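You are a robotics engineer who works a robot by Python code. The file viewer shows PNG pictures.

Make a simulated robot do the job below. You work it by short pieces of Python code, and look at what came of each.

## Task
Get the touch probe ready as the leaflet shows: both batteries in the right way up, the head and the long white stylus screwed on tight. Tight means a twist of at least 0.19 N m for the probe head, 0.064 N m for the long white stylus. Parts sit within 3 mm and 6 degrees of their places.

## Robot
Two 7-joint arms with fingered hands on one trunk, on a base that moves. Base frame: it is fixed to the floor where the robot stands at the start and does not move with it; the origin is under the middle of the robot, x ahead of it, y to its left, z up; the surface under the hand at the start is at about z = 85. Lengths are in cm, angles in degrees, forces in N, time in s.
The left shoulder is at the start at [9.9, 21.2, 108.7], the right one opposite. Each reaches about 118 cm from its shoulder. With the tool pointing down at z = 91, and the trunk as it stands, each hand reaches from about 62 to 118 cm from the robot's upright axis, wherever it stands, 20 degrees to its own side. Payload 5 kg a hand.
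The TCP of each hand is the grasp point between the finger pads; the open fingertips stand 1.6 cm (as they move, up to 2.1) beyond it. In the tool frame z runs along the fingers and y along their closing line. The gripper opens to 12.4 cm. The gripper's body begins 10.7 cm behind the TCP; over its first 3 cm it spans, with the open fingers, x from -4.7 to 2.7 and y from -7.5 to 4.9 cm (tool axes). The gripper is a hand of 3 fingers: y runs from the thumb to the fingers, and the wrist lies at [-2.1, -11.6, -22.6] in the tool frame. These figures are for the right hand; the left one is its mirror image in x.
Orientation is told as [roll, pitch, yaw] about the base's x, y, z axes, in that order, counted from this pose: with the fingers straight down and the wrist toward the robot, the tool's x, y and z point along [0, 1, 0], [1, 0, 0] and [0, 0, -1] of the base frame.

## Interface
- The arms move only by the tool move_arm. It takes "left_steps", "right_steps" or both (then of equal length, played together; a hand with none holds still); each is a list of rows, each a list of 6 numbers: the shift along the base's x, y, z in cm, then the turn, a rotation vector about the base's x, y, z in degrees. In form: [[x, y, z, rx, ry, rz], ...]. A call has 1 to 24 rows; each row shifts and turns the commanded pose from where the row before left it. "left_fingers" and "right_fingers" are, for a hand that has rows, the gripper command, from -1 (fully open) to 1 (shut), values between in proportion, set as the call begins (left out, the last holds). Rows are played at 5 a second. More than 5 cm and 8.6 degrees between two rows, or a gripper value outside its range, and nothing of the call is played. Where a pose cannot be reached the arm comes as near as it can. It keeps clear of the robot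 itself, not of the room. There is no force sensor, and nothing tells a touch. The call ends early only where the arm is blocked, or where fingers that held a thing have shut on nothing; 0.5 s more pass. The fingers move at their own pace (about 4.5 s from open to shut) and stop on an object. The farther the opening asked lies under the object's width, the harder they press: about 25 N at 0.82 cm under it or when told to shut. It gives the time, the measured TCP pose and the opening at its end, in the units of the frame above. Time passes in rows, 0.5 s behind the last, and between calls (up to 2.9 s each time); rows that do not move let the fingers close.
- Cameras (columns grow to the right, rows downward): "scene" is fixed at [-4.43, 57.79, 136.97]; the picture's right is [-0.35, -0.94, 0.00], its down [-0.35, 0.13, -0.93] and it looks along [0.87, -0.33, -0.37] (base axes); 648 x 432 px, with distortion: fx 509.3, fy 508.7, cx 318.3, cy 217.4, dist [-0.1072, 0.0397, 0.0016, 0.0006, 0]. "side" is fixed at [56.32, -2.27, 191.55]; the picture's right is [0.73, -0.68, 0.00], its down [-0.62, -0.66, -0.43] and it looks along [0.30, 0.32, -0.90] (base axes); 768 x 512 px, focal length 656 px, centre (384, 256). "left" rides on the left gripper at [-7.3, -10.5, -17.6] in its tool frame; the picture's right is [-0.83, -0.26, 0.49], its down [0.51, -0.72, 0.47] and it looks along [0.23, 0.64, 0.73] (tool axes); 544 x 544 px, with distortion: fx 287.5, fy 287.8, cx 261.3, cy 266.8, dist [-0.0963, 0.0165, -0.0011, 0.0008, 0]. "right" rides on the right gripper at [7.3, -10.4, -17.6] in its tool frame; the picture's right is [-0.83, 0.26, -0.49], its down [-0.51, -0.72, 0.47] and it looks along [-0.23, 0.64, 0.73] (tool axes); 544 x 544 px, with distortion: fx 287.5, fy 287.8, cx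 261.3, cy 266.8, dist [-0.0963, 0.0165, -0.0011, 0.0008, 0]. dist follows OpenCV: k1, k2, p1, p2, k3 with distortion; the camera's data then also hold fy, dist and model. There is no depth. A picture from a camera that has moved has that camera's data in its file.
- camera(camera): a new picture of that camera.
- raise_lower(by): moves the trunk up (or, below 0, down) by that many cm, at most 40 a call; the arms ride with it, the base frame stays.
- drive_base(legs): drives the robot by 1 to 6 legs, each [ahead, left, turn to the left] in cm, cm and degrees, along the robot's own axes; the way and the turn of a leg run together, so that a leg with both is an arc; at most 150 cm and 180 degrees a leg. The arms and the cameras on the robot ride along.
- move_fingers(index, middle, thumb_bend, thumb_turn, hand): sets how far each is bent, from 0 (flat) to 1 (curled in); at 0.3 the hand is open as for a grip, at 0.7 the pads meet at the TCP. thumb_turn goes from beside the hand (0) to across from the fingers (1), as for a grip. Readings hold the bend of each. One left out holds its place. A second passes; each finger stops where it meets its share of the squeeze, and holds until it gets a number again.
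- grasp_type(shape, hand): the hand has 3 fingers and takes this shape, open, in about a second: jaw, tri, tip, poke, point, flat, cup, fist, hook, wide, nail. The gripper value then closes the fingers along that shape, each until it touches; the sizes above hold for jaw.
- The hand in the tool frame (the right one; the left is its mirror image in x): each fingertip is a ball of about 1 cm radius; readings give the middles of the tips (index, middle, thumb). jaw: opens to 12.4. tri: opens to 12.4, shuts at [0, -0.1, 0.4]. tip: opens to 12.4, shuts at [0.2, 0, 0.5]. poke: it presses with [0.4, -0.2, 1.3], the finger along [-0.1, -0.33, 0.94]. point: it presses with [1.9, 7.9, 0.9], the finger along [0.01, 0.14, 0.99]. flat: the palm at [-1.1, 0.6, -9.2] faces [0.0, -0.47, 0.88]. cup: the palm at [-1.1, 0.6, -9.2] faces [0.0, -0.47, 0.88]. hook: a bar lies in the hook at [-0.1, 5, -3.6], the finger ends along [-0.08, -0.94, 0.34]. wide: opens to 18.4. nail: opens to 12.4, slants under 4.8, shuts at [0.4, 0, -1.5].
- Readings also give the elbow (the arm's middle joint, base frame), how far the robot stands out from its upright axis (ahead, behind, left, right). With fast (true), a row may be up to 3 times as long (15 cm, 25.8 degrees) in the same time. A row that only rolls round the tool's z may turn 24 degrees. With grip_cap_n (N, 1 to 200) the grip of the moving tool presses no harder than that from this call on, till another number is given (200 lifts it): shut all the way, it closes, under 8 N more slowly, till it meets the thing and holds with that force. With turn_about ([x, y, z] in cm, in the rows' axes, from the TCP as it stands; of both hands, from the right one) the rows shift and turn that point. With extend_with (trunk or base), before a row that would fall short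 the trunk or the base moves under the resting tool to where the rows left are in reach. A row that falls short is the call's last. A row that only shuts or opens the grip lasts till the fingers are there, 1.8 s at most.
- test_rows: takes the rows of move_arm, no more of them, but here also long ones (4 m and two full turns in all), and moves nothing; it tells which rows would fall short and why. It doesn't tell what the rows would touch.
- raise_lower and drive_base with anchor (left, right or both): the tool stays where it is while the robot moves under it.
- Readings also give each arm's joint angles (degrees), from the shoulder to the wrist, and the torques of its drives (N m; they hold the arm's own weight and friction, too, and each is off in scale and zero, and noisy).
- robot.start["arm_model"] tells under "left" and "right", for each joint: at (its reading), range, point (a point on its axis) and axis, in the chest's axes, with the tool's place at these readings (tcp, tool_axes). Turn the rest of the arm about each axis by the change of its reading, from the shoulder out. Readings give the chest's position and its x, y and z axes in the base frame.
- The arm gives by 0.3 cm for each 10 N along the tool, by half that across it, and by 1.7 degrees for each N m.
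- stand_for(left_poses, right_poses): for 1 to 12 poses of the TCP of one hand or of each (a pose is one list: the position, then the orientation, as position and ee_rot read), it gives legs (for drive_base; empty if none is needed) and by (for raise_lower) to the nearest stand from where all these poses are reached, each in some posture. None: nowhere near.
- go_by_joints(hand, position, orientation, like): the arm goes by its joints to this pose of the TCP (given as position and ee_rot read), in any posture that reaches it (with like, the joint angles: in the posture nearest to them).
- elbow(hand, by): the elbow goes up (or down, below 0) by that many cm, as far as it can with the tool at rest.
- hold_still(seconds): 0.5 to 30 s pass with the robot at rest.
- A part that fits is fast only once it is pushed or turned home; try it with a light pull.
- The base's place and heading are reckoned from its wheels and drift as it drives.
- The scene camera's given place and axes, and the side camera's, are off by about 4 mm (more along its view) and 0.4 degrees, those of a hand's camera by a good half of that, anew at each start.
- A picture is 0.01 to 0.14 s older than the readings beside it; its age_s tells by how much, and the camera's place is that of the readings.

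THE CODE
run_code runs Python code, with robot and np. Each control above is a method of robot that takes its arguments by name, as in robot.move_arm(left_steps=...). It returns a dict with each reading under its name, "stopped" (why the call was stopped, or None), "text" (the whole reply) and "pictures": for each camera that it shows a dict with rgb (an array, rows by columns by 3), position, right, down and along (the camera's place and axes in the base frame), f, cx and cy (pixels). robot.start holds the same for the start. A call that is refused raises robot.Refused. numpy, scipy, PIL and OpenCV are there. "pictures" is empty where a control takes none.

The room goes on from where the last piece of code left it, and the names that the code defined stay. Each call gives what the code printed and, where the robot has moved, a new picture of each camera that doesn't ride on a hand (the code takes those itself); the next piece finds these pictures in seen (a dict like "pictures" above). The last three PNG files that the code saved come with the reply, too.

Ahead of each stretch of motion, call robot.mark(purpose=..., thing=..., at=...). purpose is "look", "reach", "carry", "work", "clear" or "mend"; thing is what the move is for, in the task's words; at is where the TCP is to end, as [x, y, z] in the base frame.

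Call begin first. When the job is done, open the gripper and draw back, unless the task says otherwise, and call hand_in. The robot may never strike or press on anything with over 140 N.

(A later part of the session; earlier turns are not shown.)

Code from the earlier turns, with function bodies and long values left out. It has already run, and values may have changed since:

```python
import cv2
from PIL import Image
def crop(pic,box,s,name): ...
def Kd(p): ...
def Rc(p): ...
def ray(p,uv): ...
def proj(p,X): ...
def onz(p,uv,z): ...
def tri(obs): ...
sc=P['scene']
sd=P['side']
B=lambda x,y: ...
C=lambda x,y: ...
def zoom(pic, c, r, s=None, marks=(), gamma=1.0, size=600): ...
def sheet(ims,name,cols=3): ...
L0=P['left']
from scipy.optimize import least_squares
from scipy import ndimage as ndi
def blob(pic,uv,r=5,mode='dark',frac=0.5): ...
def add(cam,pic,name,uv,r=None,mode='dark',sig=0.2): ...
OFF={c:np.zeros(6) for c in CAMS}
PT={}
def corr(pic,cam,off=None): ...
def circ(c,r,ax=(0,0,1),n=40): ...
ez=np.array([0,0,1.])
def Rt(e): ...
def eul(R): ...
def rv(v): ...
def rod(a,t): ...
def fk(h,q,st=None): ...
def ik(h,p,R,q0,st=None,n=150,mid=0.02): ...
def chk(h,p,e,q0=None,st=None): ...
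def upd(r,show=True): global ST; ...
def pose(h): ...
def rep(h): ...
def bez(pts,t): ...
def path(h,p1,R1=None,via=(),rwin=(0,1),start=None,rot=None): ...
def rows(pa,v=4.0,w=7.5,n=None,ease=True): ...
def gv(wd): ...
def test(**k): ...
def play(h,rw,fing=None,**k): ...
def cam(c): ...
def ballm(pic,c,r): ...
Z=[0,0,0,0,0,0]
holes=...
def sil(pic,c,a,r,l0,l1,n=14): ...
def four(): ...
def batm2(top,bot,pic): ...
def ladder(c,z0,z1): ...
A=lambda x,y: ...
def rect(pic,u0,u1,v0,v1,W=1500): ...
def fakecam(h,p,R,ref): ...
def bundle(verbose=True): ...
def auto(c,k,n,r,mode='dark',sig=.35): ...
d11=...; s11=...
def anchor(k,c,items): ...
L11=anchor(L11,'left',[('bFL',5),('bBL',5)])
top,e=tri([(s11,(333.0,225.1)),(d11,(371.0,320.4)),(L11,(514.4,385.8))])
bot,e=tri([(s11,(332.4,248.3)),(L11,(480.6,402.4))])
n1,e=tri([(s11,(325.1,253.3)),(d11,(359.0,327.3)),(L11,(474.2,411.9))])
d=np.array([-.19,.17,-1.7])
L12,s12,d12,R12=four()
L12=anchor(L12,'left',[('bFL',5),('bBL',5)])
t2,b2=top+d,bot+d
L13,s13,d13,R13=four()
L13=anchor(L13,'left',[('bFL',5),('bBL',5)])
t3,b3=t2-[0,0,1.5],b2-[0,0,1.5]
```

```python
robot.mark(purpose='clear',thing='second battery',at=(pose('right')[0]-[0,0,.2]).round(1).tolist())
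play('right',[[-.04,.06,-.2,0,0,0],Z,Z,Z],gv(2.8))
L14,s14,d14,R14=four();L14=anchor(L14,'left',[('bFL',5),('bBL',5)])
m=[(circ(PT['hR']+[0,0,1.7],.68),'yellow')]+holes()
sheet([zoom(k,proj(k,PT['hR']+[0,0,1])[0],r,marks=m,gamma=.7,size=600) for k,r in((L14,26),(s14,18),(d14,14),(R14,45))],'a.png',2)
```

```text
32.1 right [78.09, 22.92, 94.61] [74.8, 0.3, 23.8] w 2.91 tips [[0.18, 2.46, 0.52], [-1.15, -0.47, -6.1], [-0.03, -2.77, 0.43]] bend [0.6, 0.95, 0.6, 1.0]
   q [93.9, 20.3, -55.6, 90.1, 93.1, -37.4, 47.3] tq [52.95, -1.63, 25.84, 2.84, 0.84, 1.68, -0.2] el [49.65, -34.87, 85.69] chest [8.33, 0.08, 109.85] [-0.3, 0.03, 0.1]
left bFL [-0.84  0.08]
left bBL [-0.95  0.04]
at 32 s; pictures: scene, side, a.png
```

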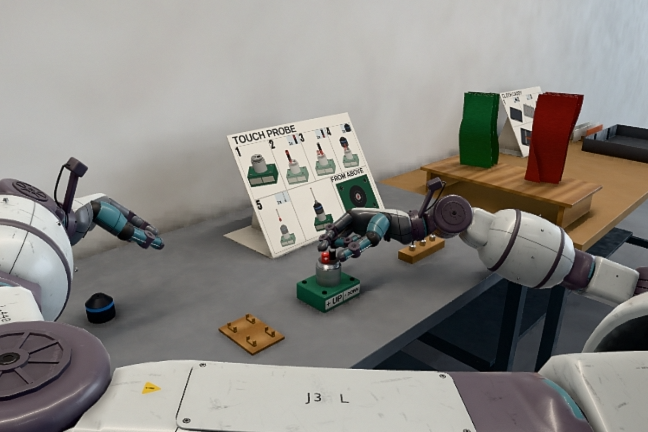

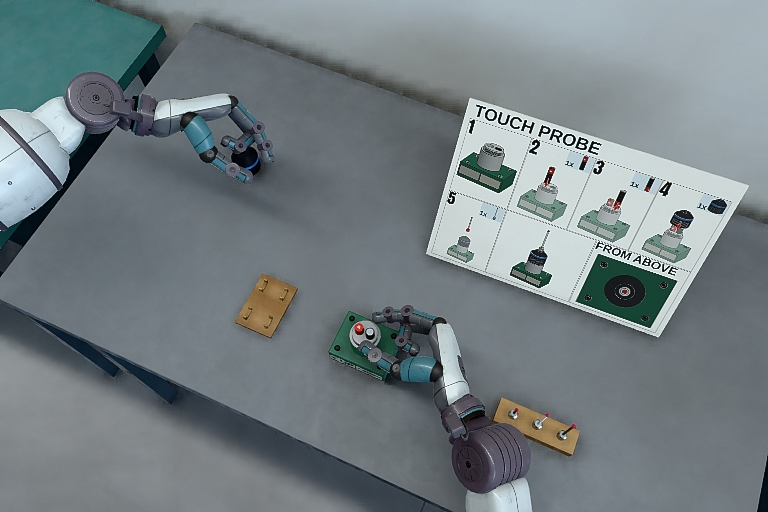

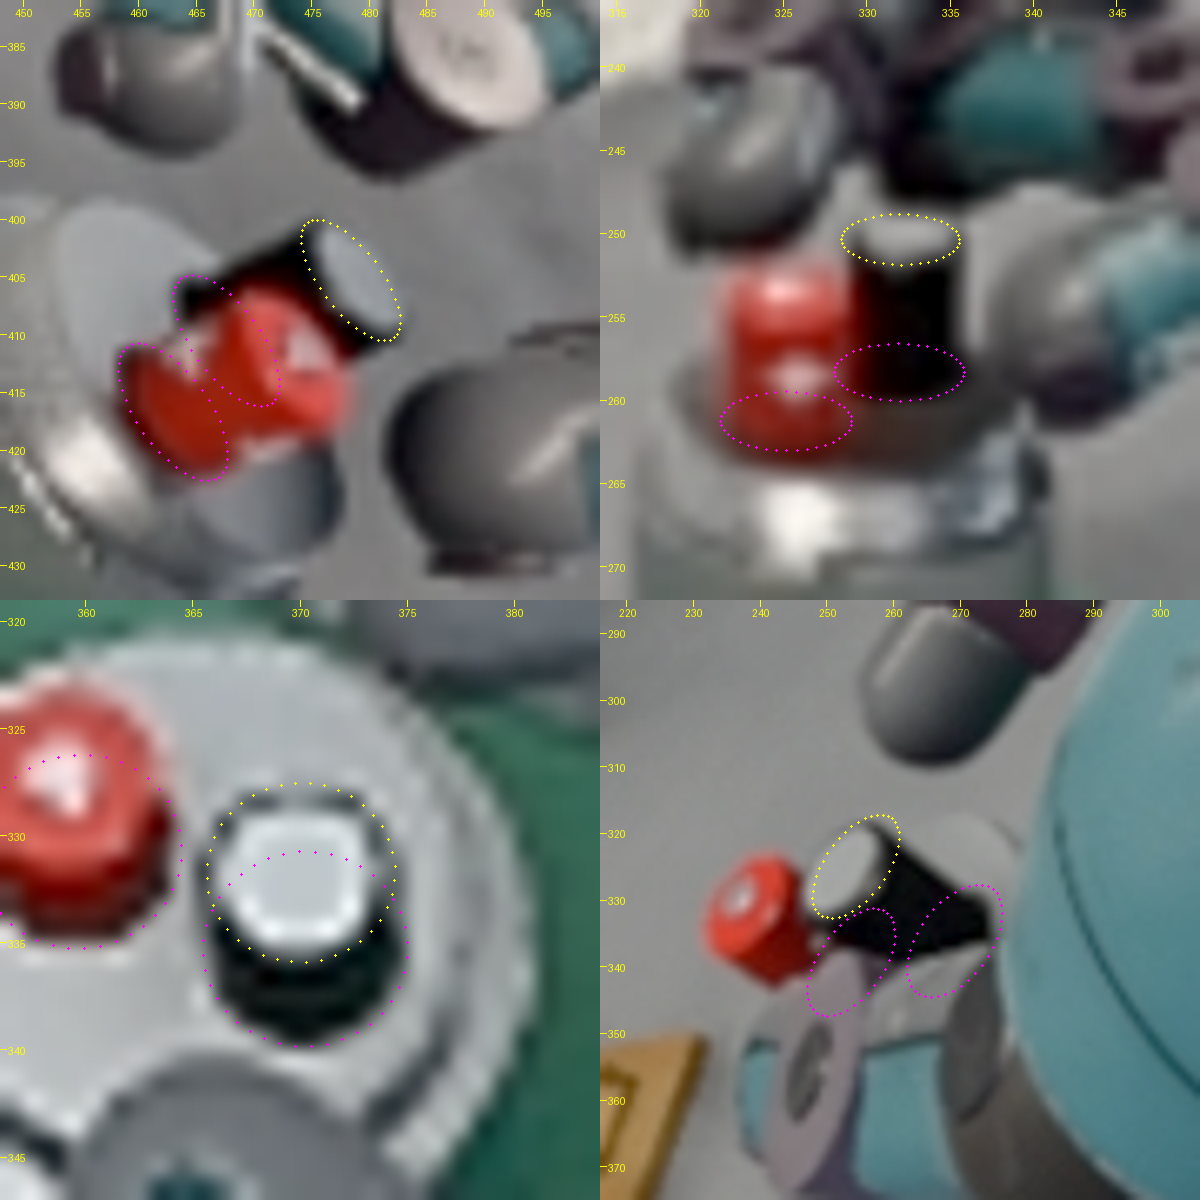

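```python
def handpts(h):
    sx=1 if h=='right' else -1; pts=[]
    for a,b,r in[((0,2.5,.5),(0,5,-6),1.4),((0,5,-6),(-.5,2,-12),3.2),((0,-2.7,.4),(0,-4.5,-9),2),((-.5,2,-12),(-2.1,-11.6,-22.6),4),((-2.1,-11.6,-22.6),)*2+(7,),((7.3,-10.4,-17.6),)*2+(3,)]:
        for t in np.linspace(0,1,5): pts.append(np.r_[(np.array(a)*(1-t)+np.array(b)*t)*[sx,1,1],r])
    return np.array(pts)
def sweep(h,rw):
    p,R=pose(h);out=[];hp=handpts(h)
    for r in rw:
        p=p+r[:3];R=rv(r[3:])@R; out.append(np.c_[p+hp[:,:3]@R.T,hp[:,3]])
    return np.array(out)
def clear(sw,X): return (np.linalg.norm(sw[...,:3]-X,axis=-1)-sw[...,3]).min(1).round(1)
pl,Rl=pose('left');pr,Rr=pose('right');W=PT['ballW'];H=PT['headtop']
TR=np.array([W[0],W[1],100.]);RR=Rt([0,0,55]);TL=np.array([H[0],H[1],93.]);RL=Rt([0,0,35])
rw=rows(path('right',TR,RR,via=[pr+[1,-4,8],TR+[-2,6,5]]),n=15);lw=rows(path('left',TL,RL,via=[TL+[0,-1,7]]),n=15)
print(np.array(rw)[:2],np.abs(rw).max(0),np.abs(lw).max(0));print(clear(sweep('right',rw),W),clear(sweep('right',rw),PT['ballK']))
t=test(left_steps=lw,right_steps=rw)
if 'every row is in reach' in t['text'] and clear(sweep('right',rw),W).min()>2:
    robot.mark(purpose='reach',thing='probe head',at=[round(H[0],1),round(H[1],1),87.3])
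    upd(robot.grasp_type(shape='tri',hand='left'))
    upd(robot.move_arm(left_steps=lw,right_steps=rw,left_fingers=gv(7.0)));rep('left');rep('right')
    L15,s15,d15,R15=four()
    sheet([Image.fromarray(L15['rgb']).resize((900,900),Image.LANCZOS),Image.fromarray(R15['rgb']).resize((900,900),Image.LANCZOS)],'a.png',2)
    def headm(top,a=ez): return [(circ(top-a*4.4,2.5,a,60),'red'),(circ(top-a*1.4,2.5,a,60),'lime'),(circ(top,1.15,a),'yellow'),(top,'cyan')]
    sheet([zoom(k,proj(k,H-[0,0,2])[0],r,marks=headm(H),gamma=.55,size=800) for k,r in((L15,50),(s15,22))],'b.png',2)
```

```text
[[ 0.13 -0.49  0.86 -2.14 -1.77  0.98]
 [ 0.4  -1.26  1.58 -4.29 -3.54  1.97]] [0.92 2.36 1.58 4.29 3.54 1.97] [0.44 1.39 0.93 3.73 1.47 1.84]
[ 5.4  6.6  8.4 10.5 12.7 13.9 14.1 12.6 10.5  8.6  6.8  5.5  4.4  3.9  3.7] [ 7.5  8.2  9.5 11.2 13.  15.  16.4 15.7 13.8 11.6  9.5  7.5  5.8  4.6  4. ]
every row is in reach
left fingertips at the last pose, as now bent (base frame): [[87.2, 68.4, 92.2], [84.1, 68.1, 98.5], [83.1, 65.8, 92.4]]
right fingertips at the last pose, as now bent (base frame): [[89.1, -1.2, 99.4], [88.7, -4.3, 106.0], [86.3, -5.6, 99.5]]
36.8 left [85.17, 67.28, 92.86] [-0.2, 0.2, 35.0] w 6.92 tips [[-1.17, 4.38, 0.56], [1.16, 4.45, 0.54], [-0.1, -4.61, 0.33]] bend [0.48, 0.48, 0.48, 1.0]
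   q [-15.7, 117.4, 40.8, 76.2, 81.6, -54.1, 51.0] tq [32.54, 25.79, 14.69, -6.26, -0.81, 0.95, 0.04] el [30.36, 62.29, 121.32] chest [8.37, 0.14, 109.86] [-0.3, 0.03, 0.1]
36.8 right [88.05, -3.26, 99.88] [0.5, -0.2, 55.1] w 2.93 tips [[0.18, 2.46, 0.52], [-1.2, -0.43, -5.72], [-0.06, -2.51, 0.39]] bend [0.6, 0.93, 0.61, 1.0]
   q [120.8, 29.7, -63.8, 80.4, 85.8, -75.4, -6.7] tq [56.62, -1.21, 27.4, -1.38, 0.62, 1.24, 0.03] el [53.09, -42.5, 106.04] chest [8.37, 0.14, 109.86] [-0.3, 0.03, 0.1]
at 37 s; pictures: scene, side, a.png, b.png
```

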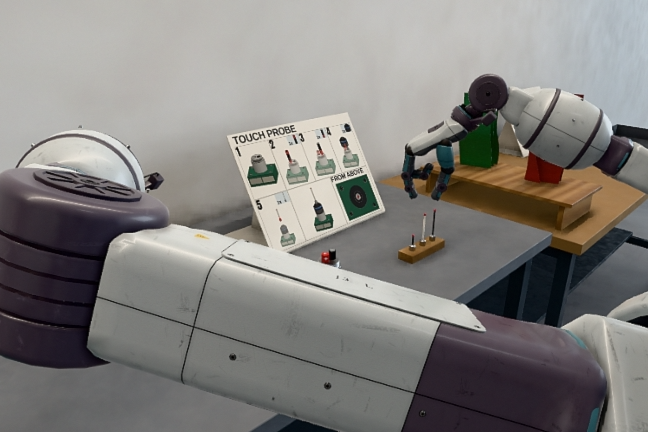

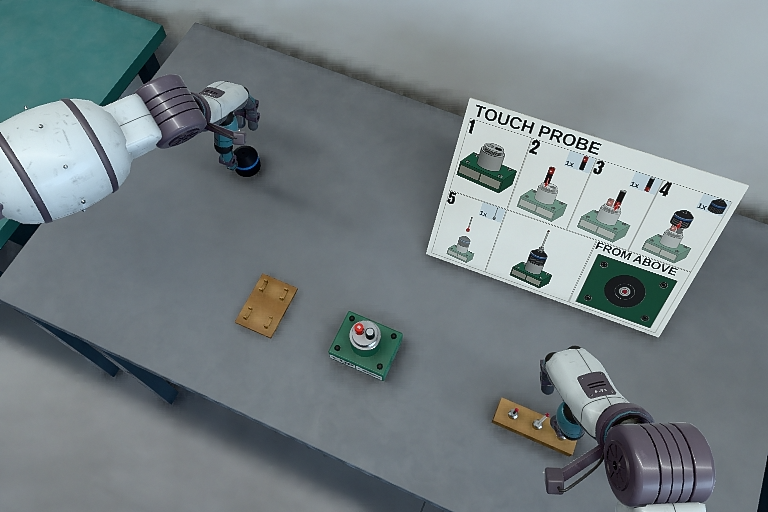

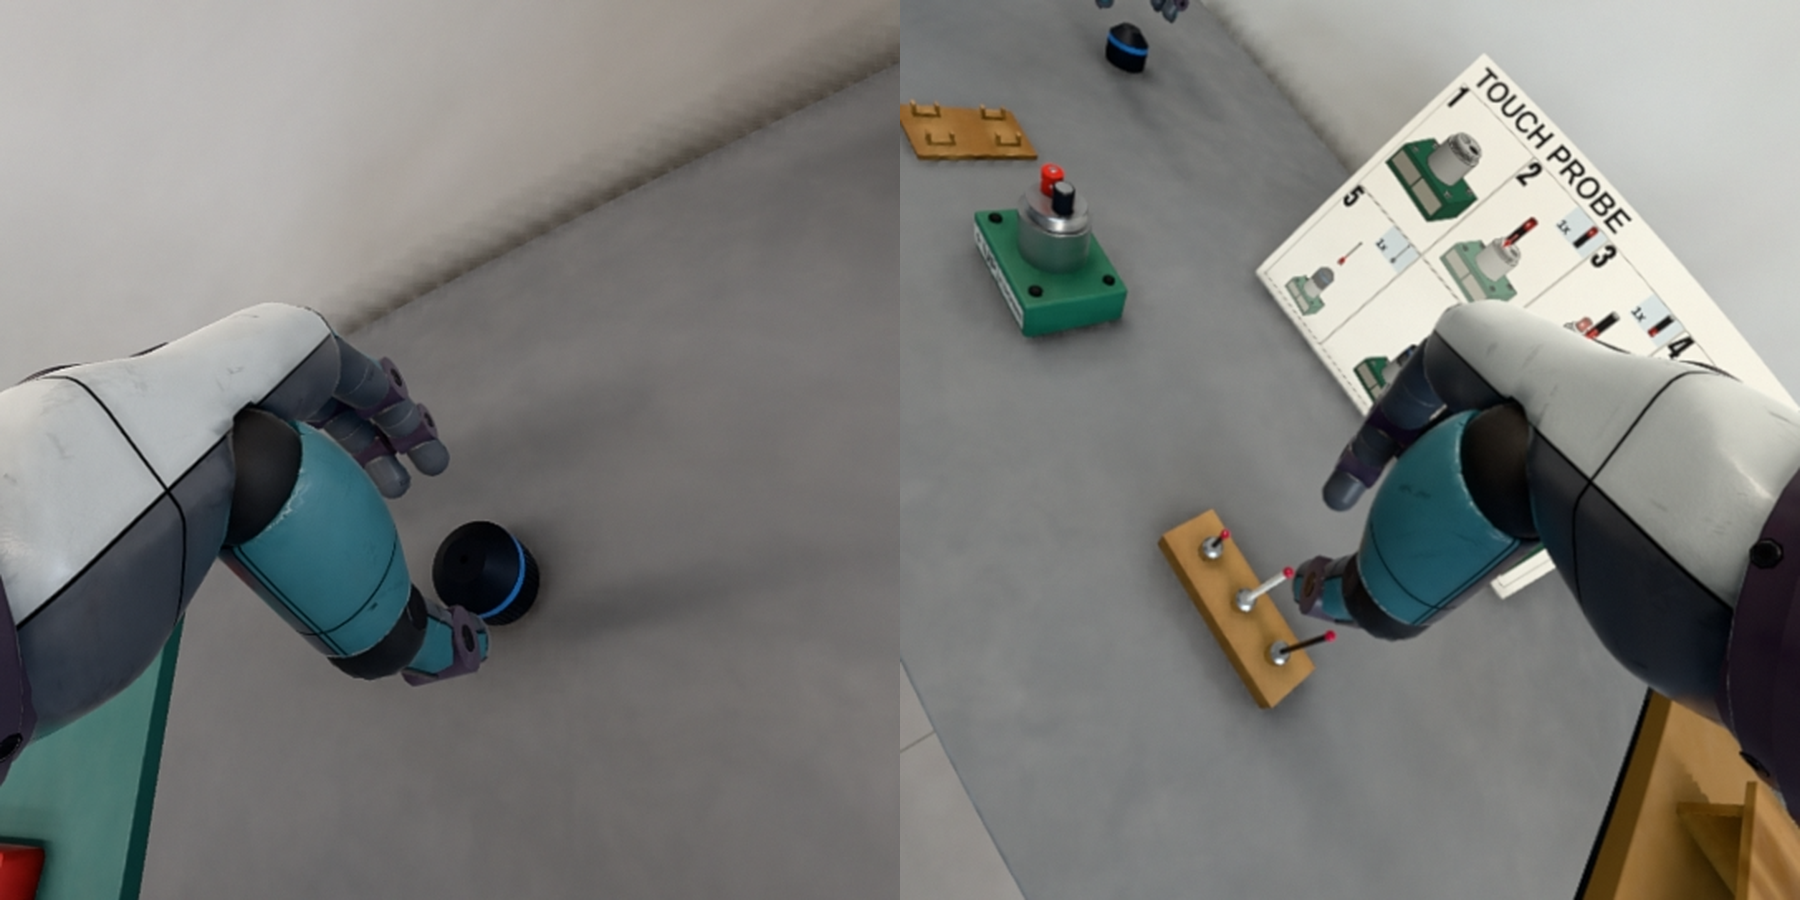

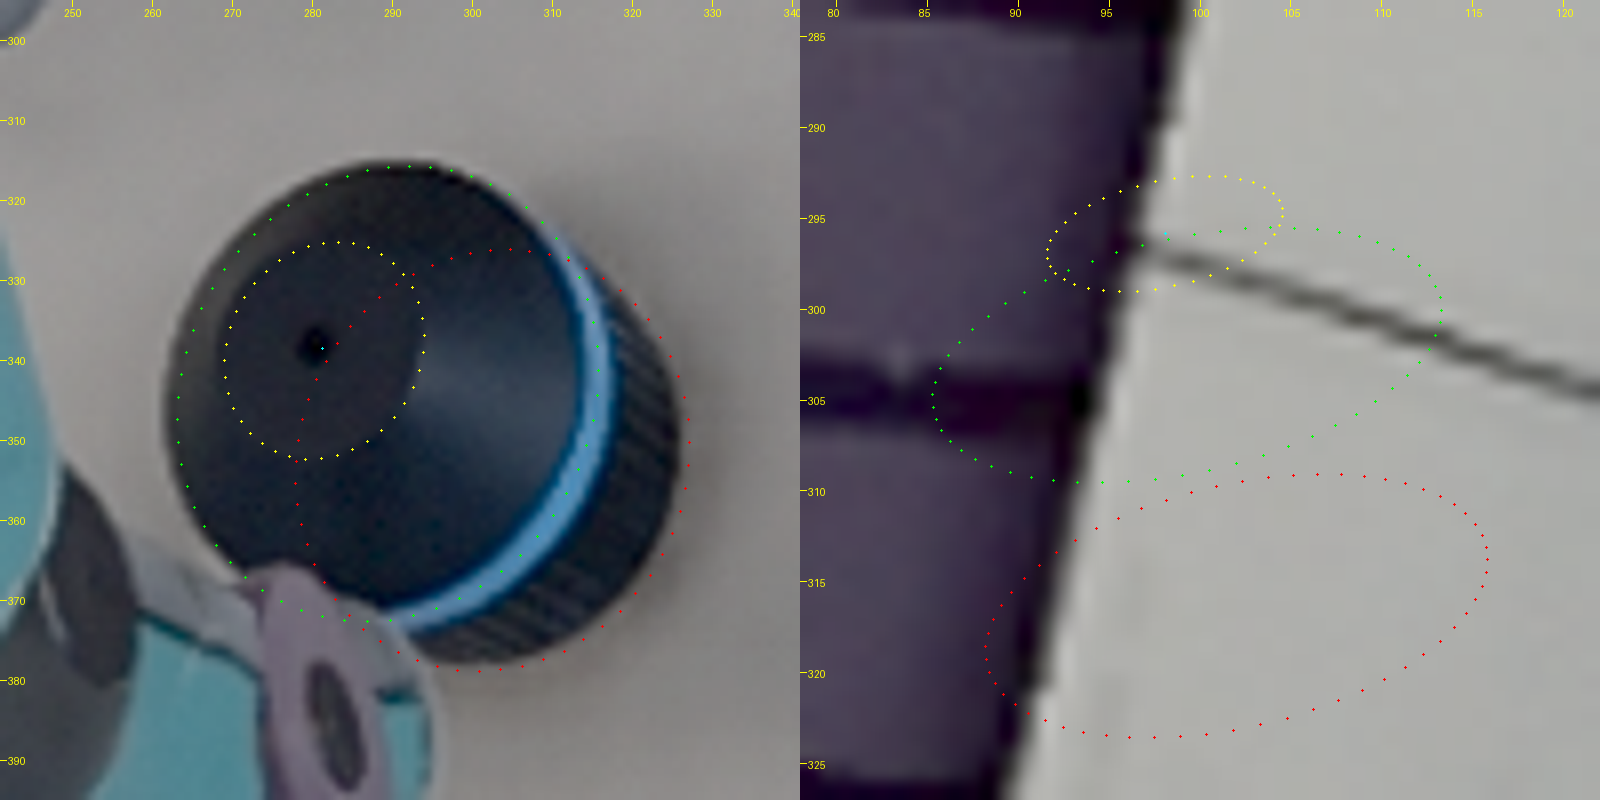

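```python
add('left',L15,'headtop',(280.3,338.1),sig=.4)
for n,r in(('bFL',6),('bFR',6),('bBR',6)): auto('right',R15,n,r)
for n in('ballW','ballS','ballK'): auto('right',R15,n,5,'red')
bundle(False); print({n:PT[n] for n in('headtop','hL','hR','ballW')},OFF)
H=PT['headtop']; GH=np.array([H[0],H[1],87.25])-RL@[0,0.05,0]
robot.mark(purpose='reach',thing='probe head',at=GH.round(1).tolist())
play('left',rows(path('left',GH,RL),v=1.8))
play('left',[Z],1,grip_cap_n=14)
L16,s16,d16,R16=four()
sheet([zoom(k,proj(k,H-[0,0,2])[0],r,marks=headm(H),gamma=.55,size=600) for k,r in((L16,60),(d16,30),(R16,28))],'b.png',3)
```

```text
right bFL [ 57.82 132.02] [ 57.83 132.02] 43
right bFR [ 82.02 176.  ] [ 82.   176.07] 51
right bBR [126.37 169.39] [126.14 169.47] 37
right ballW [235.48 345.76] [235.02 346.17] 27
right ballS [196.97 322.67] [196.57 323.21] 22
right ballK [260.88 384.06] [260.22 384.54] 27
{'headtop': array([85.18, 67.14, 89.55]), 'hL': array([76.86, 25.39, 93.12]), 'hR': array([77.57, 23.7 , 93.12]), 'ballW': array([87.93, -3.5 , 94.58])} {'scene': array([ 0.09, -0.07,  0.36,  0.09, -0.1 , -0.21]), 'side': array([ 0.02,  0.07,  0.03, -0.06,  0.03, -0.05]), 'left': array([-0.07, -0.06, -0.05,  0.03,  0.06,  0.  ]), 'right': array([-0.06,  0.12, -0.22,  0.14,  0.06,  0.02])}
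38.1 left [84.93, 67.04, 87.27] [0.4, -0.2, 34.9] w 6.92 tips [[-1.17, 4.38, 0.56], [1.16, 4.45, 0.54], [-0.1, -4.61, 0.33]] bend [0.48, 0.48, 0.48, 1.0]
   q [-19.2, 117.3, 39.1, 77.6, 78.5, -49.7, 55.3] tq [32.37, 25.26, 15.37, -7.38, -0.89, 1.01, 0.35] el [31.43, 62.38, 120.06] chest [8.37, 0.16, 109.86] [-0.3, 0.03, 0.1]
40.0 left [84.94, 67.03, 87.27] [0.4, -0.3, 34.9] w 4.13 tips [[-1.22, 2.88, 0.55], [1.2, 2.86, 0.52], [-0.04, -3.32, 0.27]] bend [0.57, 0.57, 0.56, 1.0]
   q [-19.2, 117.3, 39.1, 77.6, 78.5, -49.7, 55.3] tq [33.98, 24.19, 14.69, -5.65, -1.01, 1.0, 0.22] el [31.43, 62.38, 120.06] chest [8.36, 0.15, 109.86] [-0.3, 0.03, 0.1]
at 40 s; pictures: scene, side, b.png
```

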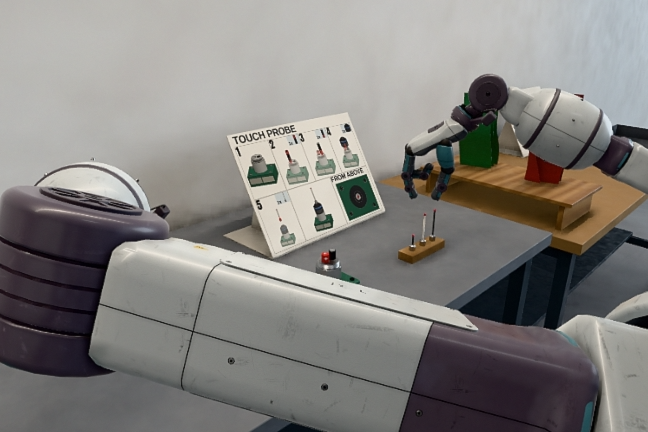

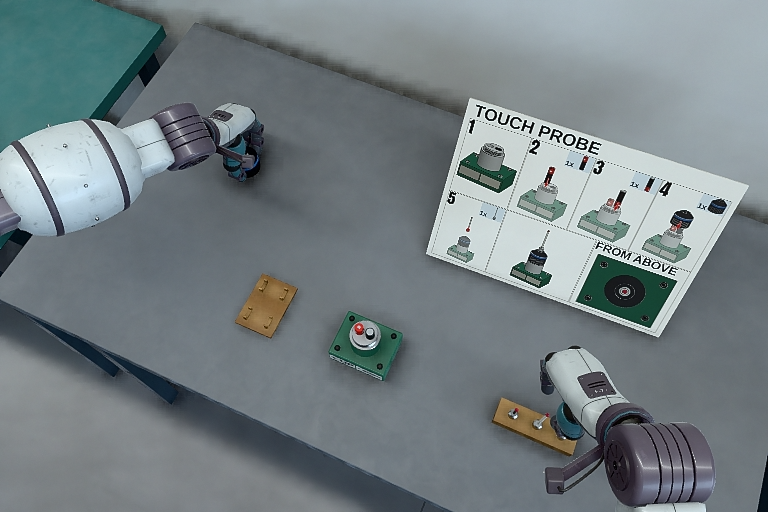

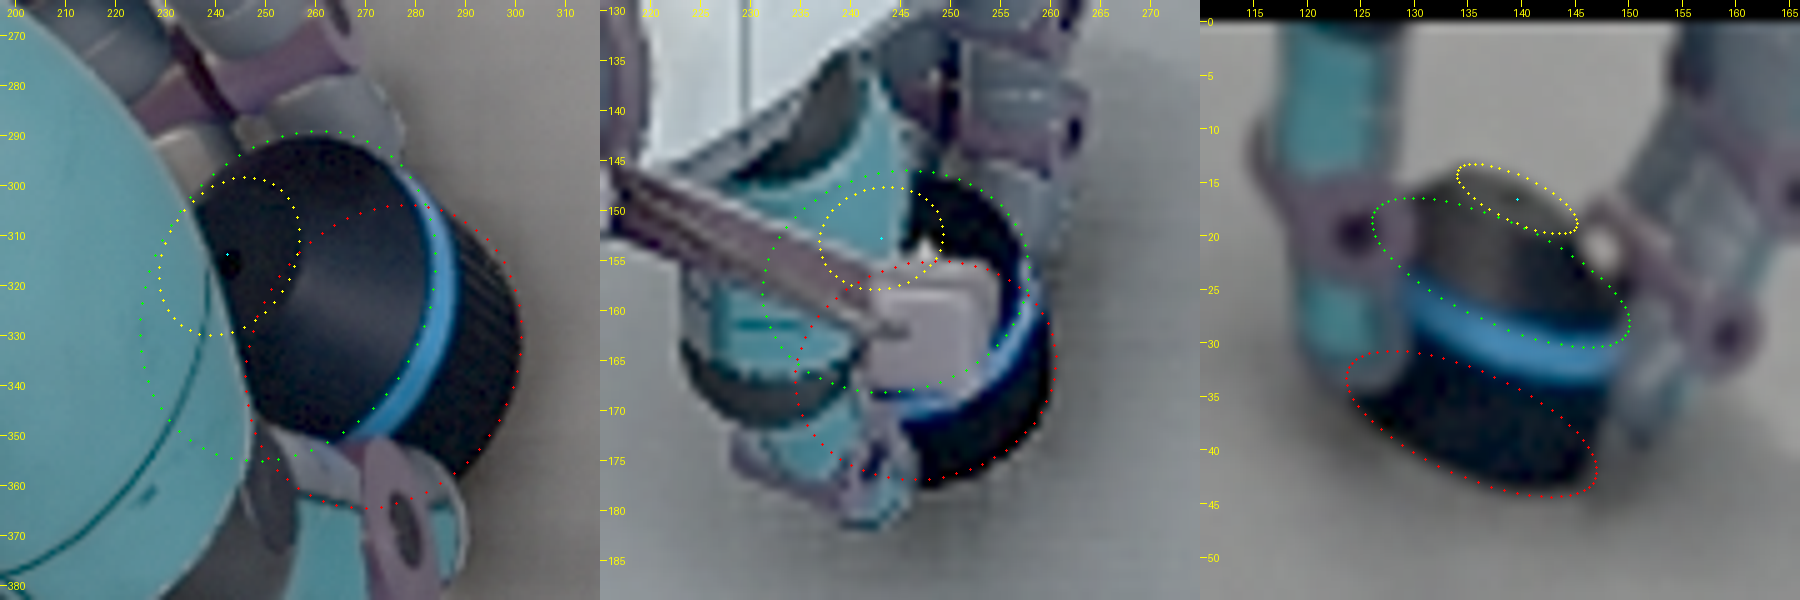

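```python
p,R=pose('left'); Hn=onz(L16,(242.6,315.6),H[2]); ht_t=R.T@(Hn-p); ha_t=R.T@ez; print(ht_t,ha_t)
BC=(PT['hL']+PT['hR'])/2
Rq=Rt([0,0,85]); T=np.array([BC[0],BC[1],95.6+4.4])-Rq@ht_t; print(T)
rw=rows(path('left',T,Rq,via=[p+[0,0,14],T+[1,8,4]]),v=3.4); print(len(rw),(p+np.cumsum(np.array(rw)[:,:3],0))[-5:])
t=test(left_steps=rw+[[0,0,-2.8,0,0,0]]+[[0,0,0,0,0,-60]]*4)
```

```text
[-0.    0.15 -2.28] [ 0.01  0.01 -1.  ]
[77.2  24.4  97.72]
16 [[78.83 34.42 99.74]
 [78.26 31.13 99.42]
 [77.71 27.87 98.85]
 [77.35 25.47 98.18]
 [77.2  24.4  97.72]]
every row is in reach
left fingertips at the last pose, as now bent (base frame): [[74.2, 24.3, 94.3], [75.2, 22.1, 94.3], [80.4, 25.8, 94.6]]
at 40 s; pictures: scene, side
```

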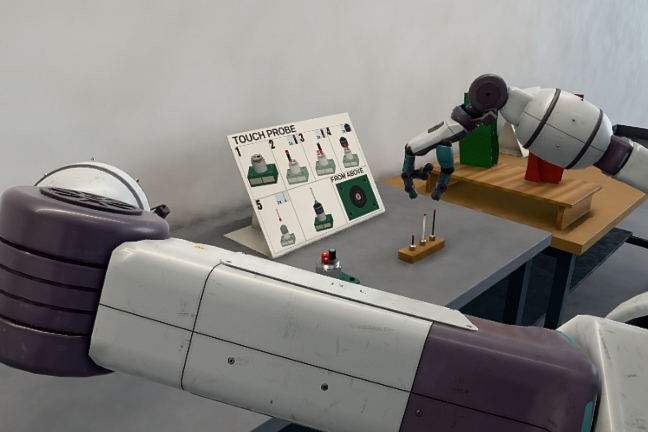

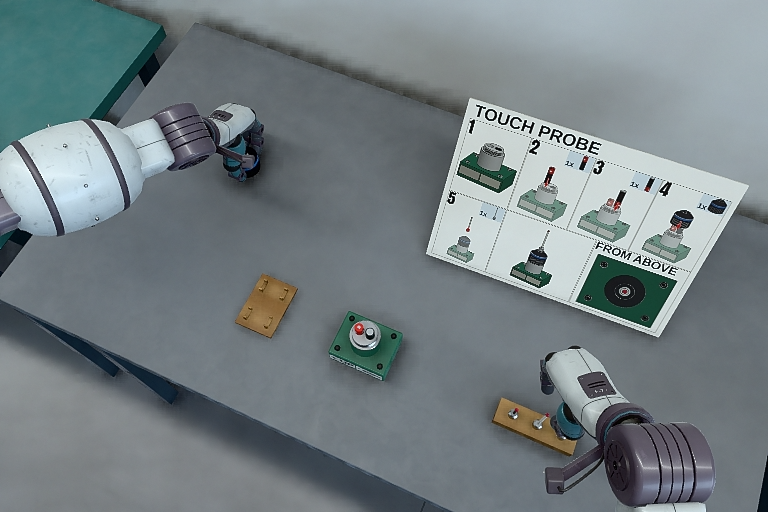

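```python
robot.mark(purpose='carry',thing='probe head',at=(T-[0,0,2.9]).round(1).tolist())
play('left',rw)
RB=[('bFL',6),('bFR',6),('bBR',6)]
L17,s17,d17,R17=four();R17=anchor(R17,'right',RB);L17a=anchor(L17,'left',[('bFR',8),('bBR',8)])
p,R=pose('left');ht=p+R@ht_t;ha=R@ha_t;print(ht-BC,ha)
bodym=[(circ(BC,2.0,n=60),'magenta'),(circ(BC-[0,0,.8],2.5,n=60),'white')]
sheet([zoom(k,proj(k,BC+[0,0,2.5])[0],r,marks=headm(ht,ha)+bodym,gamma=.6,size=800) for k,r in((L17,62),(s17,30),(d17,30),(R17,42))],'b.png',2)
```

```text
43.7 left [77.37, 24.41, 97.6] [-0.4, 0.4, 85.1] w 3.87 tips [[-1.24, 2.79, 0.48], [1.36, 2.87, 0.52], [0.03, -3.3, 0.4]] bend [0.58, 0.58, 0.56, 1.0]
   q [-19.0, 146.6, 55.3, 98.3, 92.7, -101.3, 138.3] tq [39.18, 9.05, 13.79, -7.67, -1.23, -0.61, 0.25] el [45.29, 45.32, 130.77] chest [8.39, 0.19, 109.87] [-0.3, 0.04, 0.1]
right bFL [-1.18 -1.81]
right bFR [-1.23 -1.74]
right bBR [-1.14 -1.71]
left bFR [-3.84  0.45]
left bBR [-3.89  0.53]
[0.16 0.03 6.76] [-0.01  0.01  1.  ]
at 44 s; pictures: scene, side, b.png
```

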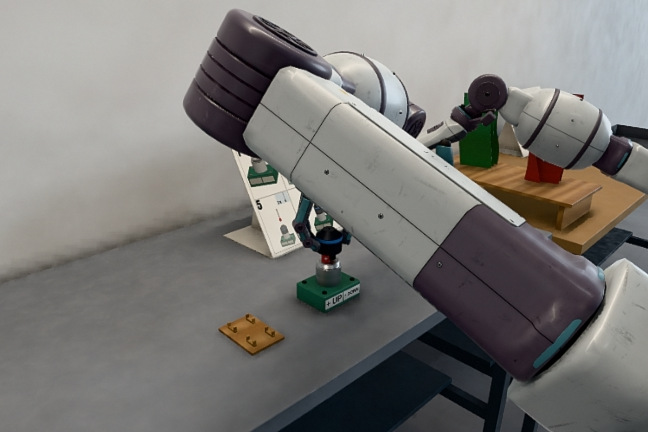

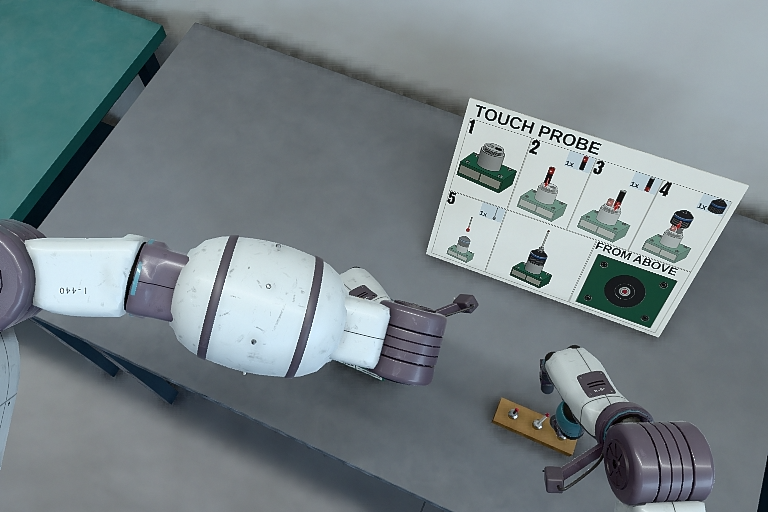

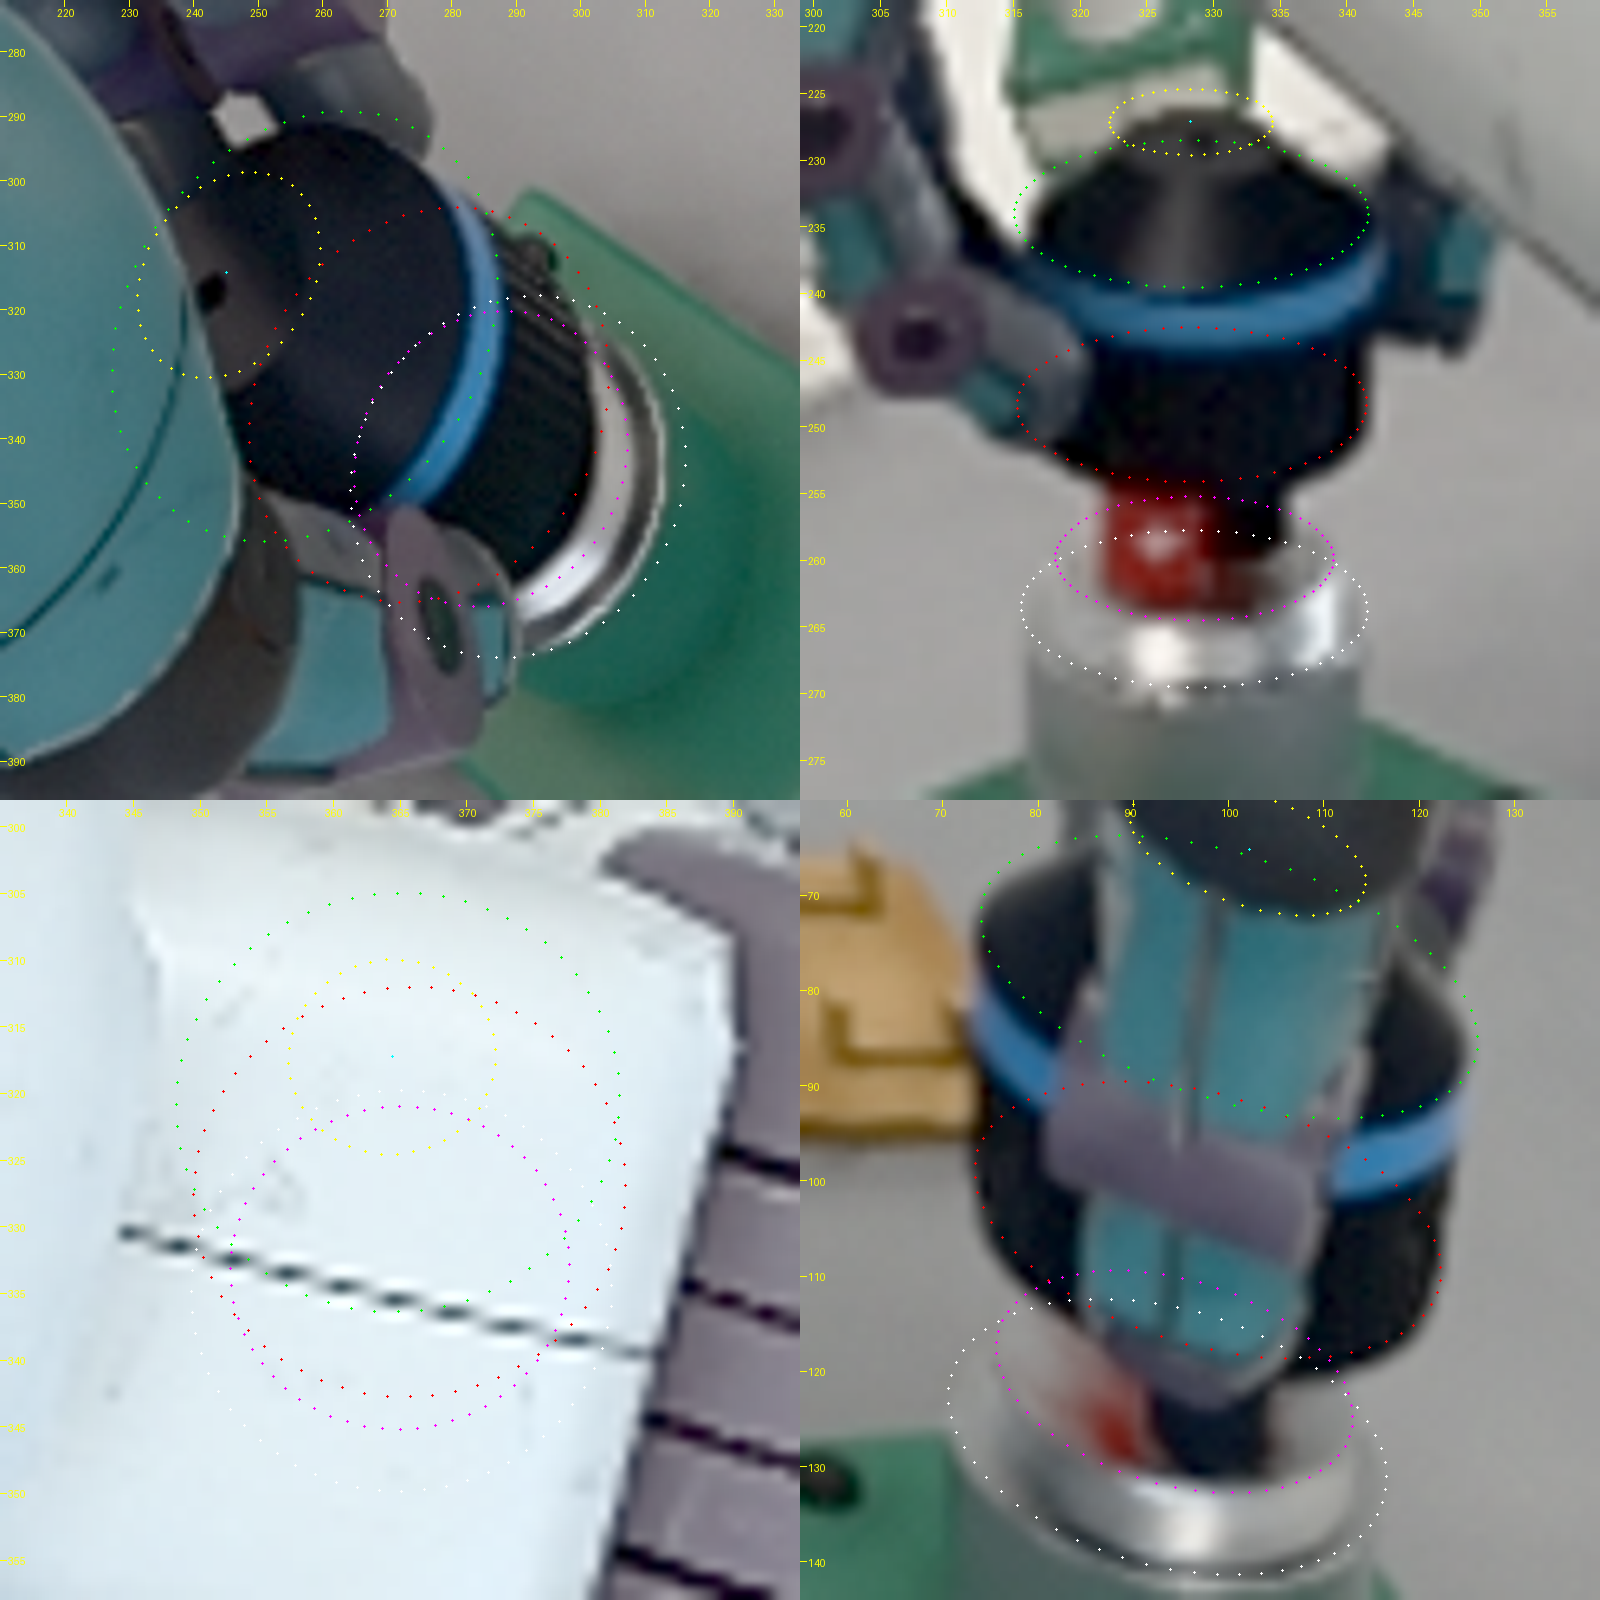

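```python
def anchor(k,c,items,quiet=False):
    k=corr(k,c);ob=[]
    for n,r in items:
        u=proj(k,PT[n])[0]
        g=cv2.GaussianBlur(k['rgb'][...,1].astype(np.float32),(0,0),r/3); x,y=int(u[0]),int(u[1])
        if not(10<x<534 and 10<y<534): continue
        w=g[y-5:y+6,x-5:x+6]; j,i=np.unravel_index(w.argmin(),w.shape)
        b,a=blob(k,(x-5+i+.5,y-5+j+.5),r)
        if b is not None: b,a=blob(k,b,r)
        if b is not None and np.linalg.norm(b-u)<6:
            ob.append((PT[n],b))
            if not quiet: print(c,n,b-u,round(a))
    if not ob: return k
    f=lambda x:np.r_[x/np.array([.1]*3+[.1]*3),((proj(corr(k,c,OFF[c]+x),[o[0] for o in ob])-np.array([o[1] for o in ob]))/.2).ravel()]
    return corr(k,c,OFF[c]+least_squares(f,np.zeros(6)).x)
def samp(img,uv): return ndi.map_coordinates(img,[uv[:,1]-.5,uv[:,0]-.5],order=1)
def ringpts(k,c,r=2.5,thr=35):
    im=k['rgb'].astype(float);bl=im[...,2]-im[...,0];out=[]
    for X in circ(c,r,n=90):
        v=k['position']-X;v[2]=0
        if (X-c)@v/np.linalg.norm(v)/r<.3: continue
        t=np.linspace(-.9,.9,73);uv=proj(k,X+t[:,None]*ez);s=samp(bl,uv);b=samp(im[...,2],uv)
        if s.max()<thr: continue
        i=int(np.argmax(s)); lo,hi=max(0,i-22),min(72,i+22)
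        if max(b[lo],b[hi])>.55*b[i]: continue
        w=np.clip(b-.6*b[lo:hi].max(),0,None);w[:lo]=0;w[hi:]=0
        out.append((uv*w[:,None]).sum(0)/w.sum())
    return np.array(out)
def fithead(ks,c0,holepts=(),dz=None,r=None,tilt=1.5):
    ob=[(k,ringpts(k,c0)) for k in ks];print([len(o[1]) for o in ob]);ob=[o for o in ob if len(o[1])]
    def f(x):
        a=np.array([x[3],x[4],57.3]);a/=np.linalg.norm(a);res=[x[3:5]/tilt,[(x[5]-(dz or 1.5))/(.01 if dz else 1),(x[6]-(r or 2.5))/(.005 if r else .2)]]
        for k,uv in ob:
            Cc=circ(x[:3],x[6],a,240);q=proj(k,Cc);dd=np.linalg.norm(uv[:,None]-q[None],axis=2);i=dd.argmin(1)
            tg=q[(i+1)%240]-q[i-1];tg/=np.linalg.norm(tg,axis=1)[:,None];e=uv-q[i]
            res.append((e[:,0]*tg[:,1]-e[:,1]*tg[:,0])/.5)
        for k,u in holepts: res.append((proj(k,x[:3]+a*x[5])[0]-u)/.3)
        return np.concatenate(res)
    s=least_squares(f,np.r_[c0,0,0,dz or 1.5,r or 2.5],loss='soft_l1');print('rms',np.sqrt(np.mean(s.fun**2)).round(2));return s.x
scc,sdc,L15=corr(sc,'scene'),corr(sd,'side'),corr(L15,'left')
x=fithead([scc,sdc,L15],H-[0,0,1.5],[(scc,(98.1,295.8)),(sdc,(243.2,152.8)),(L15,(280.3,338.1))],tilt=.05);print(x,H);DZ,RRING=x[5],x[6]
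print('table',tri([(scc,B(578,1062)),(corr(L0,'left'),(511.5,214))]))
x=fithead([L17a,s17,R17],ht-[0,0,1.75],[(L17a,(243.0,317.3)),(s17,(328.9,228.5))],DZ,RRING);print(x[:3]-BC,x[3:])
a=np.array([x[3],x[4],57.3]);a/=np.linalg.norm(a);ht=x[:3]+a*DZ
def headm(top,a=ez): return [(circ(top-a*4.4,2.47,a,60),'red'),(circ(top-a*DZ,RRING,a,60),'lime'),(circ(top,1.15,a),'yellow'),(top,'cyan')]
sheet([zoom(k,proj(k,BC+[0,0,2.5])[0],r,marks=headm(ht,a)+bodym,gamma=.6,size=640) for k,r in((L17a,52),(s17,28),(R17,42))],'b.png',3)
```

```text
[27, 27, 25]
rms 0.29
[85.18 67.17 87.89  0.   -0.    1.67  2.49] [85.18 67.14 89.55]
table (array([71.91, 27.34, 85.  ]), [0.11, 0.11])
[20, 27, 17]
rms 0.43
[ 0.13 -0.01  4.8 ] [-1.31 -0.8   1.67  2.49]
at 44 s; pictures: b.png
```

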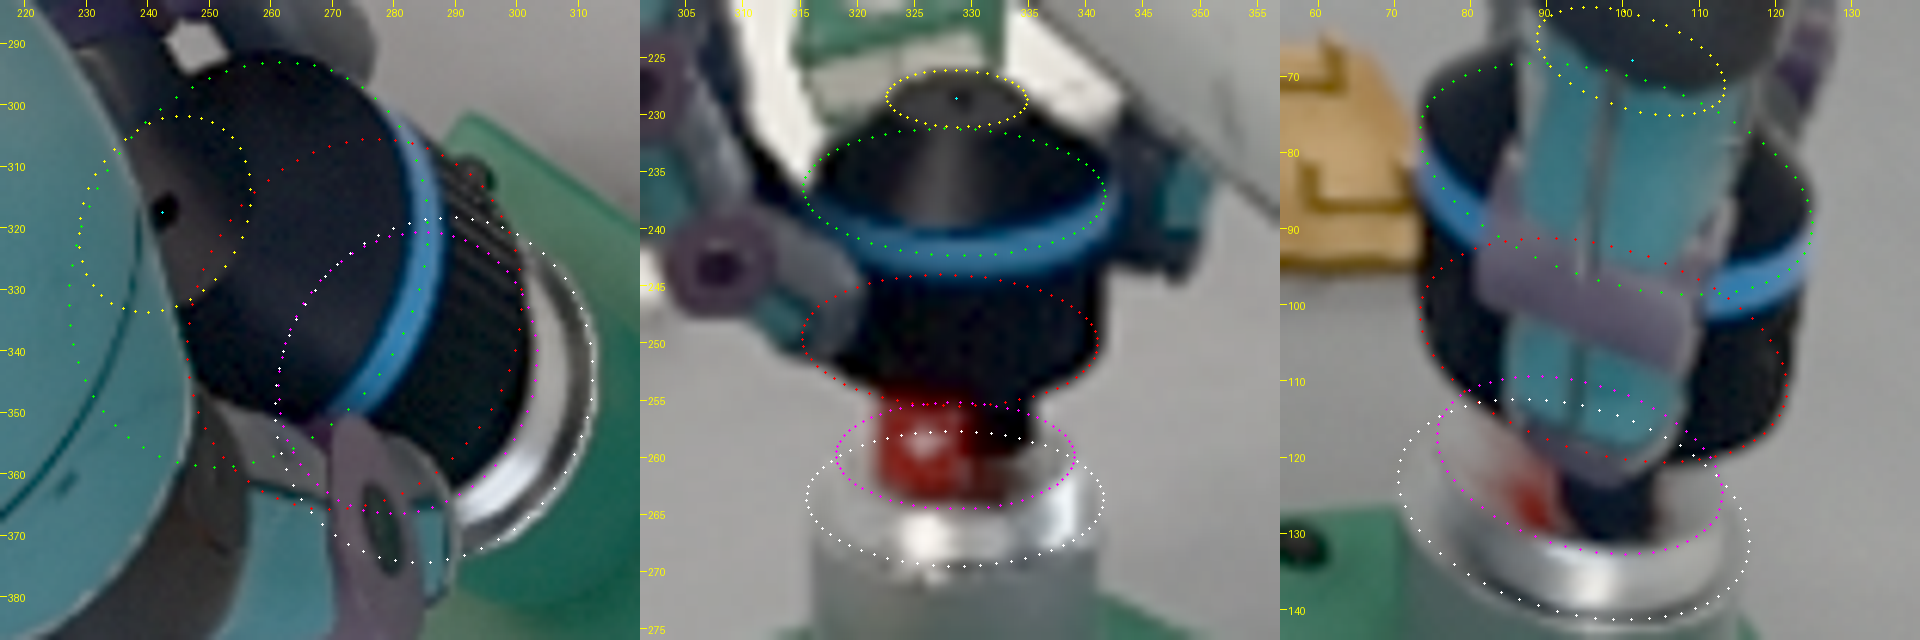

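```python
def axof(x): a=np.array([x[3],x[4],57.3]);return a/np.linalg.norm(a)
def edgepts(k,q,nrm,rng=3.0,dark=55,con=35):
    g=k['rgb'].astype(float).mean(2);out=[]
    for u,n in zip(q,nrm):
        t=np.linspace(-rng,rng,41);uv=u+t[:,None]*n;s=samp(g,uv)
        if s[:6].max()>dark or s[-8:].max()<s[0]+con: continue
        d=ndi.gaussian_filter1d(np.gradient(s),2);i=d.argmax()
        if 2<i<38: out.append(uv[i])
    return np.array(out).reshape(-1,2)
def cdist(k,Cc,uv,closed=True):
    q=proj(k,Cc);N=len(q);i=np.linalg.norm(uv[:,None]-q[None],axis=2).argmin(1)
    tg=(q[(i+1)%N]-q[i-1]) if closed else (q[np.minimum(i+1,N-1)]-q[np.maximum(i-1,0)])
    tg/=np.linalg.norm(tg,axis=1)[:,None];e=uv-q[i];return e[:,0]*tg[:,1]-e[:,1]*tg[:,0]
def fithead2(ks,x0,holepts=(),shape=None,tilt=3,show=None):
    sh0=np.array(shape if shape is not None else [1.67,2.49,2.78,2.47]); x=np.r_[x0[:5],sh0]
    for it in range(2):
        a=axof(x);ob=[]
        for k in ks:
            ob.append((k,'ring',ringpts(k,x[:3]).reshape(-1,2)))
            cb=x[:3]-a*x[7];Cc=circ(cb,x[8],a,90);v=k['position']-cb;v[2]=0;m=(Cc-cb)@v/np.linalg.norm(v)>.3
            q=proj(k,Cc);tg=np.roll(q,-1,0)-np.roll(q,1,0);n=np.c_[tg[:,1],-tg[:,0]];n/=np.linalg.norm(n,axis=1)[:,None];n*=np.sign(((q-q.mean(0))*n).sum(1))[:,None]
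            ob.append((k,'bot',edgepts(k,q[m],n[m])))
            S=sil(k,cb,a,x[8],.3,2.2,8)
            for j in(0,1):
                q=proj(k,S[8*j:8*j+8]);n=q-proj(k,S[8*(1-j):8*(1-j)+8]);n/=np.linalg.norm(n,axis=1)[:,None];ob.append((k,j,edgepts(k,q,n)))
        ob=[o for o in ob if len(o[2])]
        def f(x):
            a=axof(x);res=[x[3:5]/tilt,(x[5:]-sh0)/(.005 if shape is not None else .3)];cb=x[:3]-a*x[7]
            for k,ty,uv in ob:
                if ty=='ring': res.append(cdist(k,circ(x[:3],x[6],a,240),uv)/.5)
                elif ty=='bot': res.append(cdist(k,circ(cb,x[8],a,240),uv)/.5)
                else: res.append(cdist(k,sil(k,cb,a,x[8],0,3,20)[20*ty:20*ty+20],uv,False)/.5)
            for k,u in holepts: res.append((proj(k,x[:3]+a*x[5])[0]-u)/.4)
            return np.concatenate(res)
        s=least_squares(f,x,loss='cauchy');x=s.x
    print('rms',np.sqrt(np.mean(s.fun**2)).round(2),[(o[1],len(o[2])) for o in ob]);return x
xs=fithead2([scc,sdc,L15],np.r_[85.18,67.17,87.89,0,0],[(scc,(98.1,295.8)),(sdc,(243.2,152.8)),(L15,(280.3,338.1))],tilt=.05);print(xs);SH=xs[5:]
x=fithead2([L17a,s17,R17],x,[(L17a,(243.0,317.3)),(s17,(329.2,228.5))],SH);print(x[:3]-BC,x[3:5],'bottom',x[:3]-axof(x)*SH[2]-BC)
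def headx(x): a=axof(x);return [(circ(x[:3]-a*SH[2],SH[3],a,60),'red'),(circ(x[:3],SH[1],a,60),'lime'),(circ(x[:3]+a*SH[0],1.15,a),'yellow'),(x[:3]+a*SH[0],'cyan')]
sheet([zoom(k,proj(k,BC+[0,0,2.5])[0],r,marks=headx(x)+bodym,gamma=.6,size=640) for k,r in((L17a,52),(s17,28),(R17,42))],'b.png',3)
```

```text
rms 0.84 [('ring', 29), ('bot', 42), (0, 7), (1, 5), ('ring', 28), ('bot', 41), (0, 5), (1, 5), ('ring', 25), ('bot', 37), (0, 2), (1, 8)]
[85.19 67.18 87.89  0.   -0.    1.65  2.5   2.83  2.46]
rms 1.18 [('ring', 20), ('bot', 13), (1, 5), ('ring', 28), ('bot', 33), (1, 4), ('ring', 17), ('bot', 27), (0, 5), (1, 5)]
[ 0.13 -0.06  4.84] [-1.77  0.11] bottom [ 0.22 -0.07  2.01]
at 44 s; pictures: b.png
```

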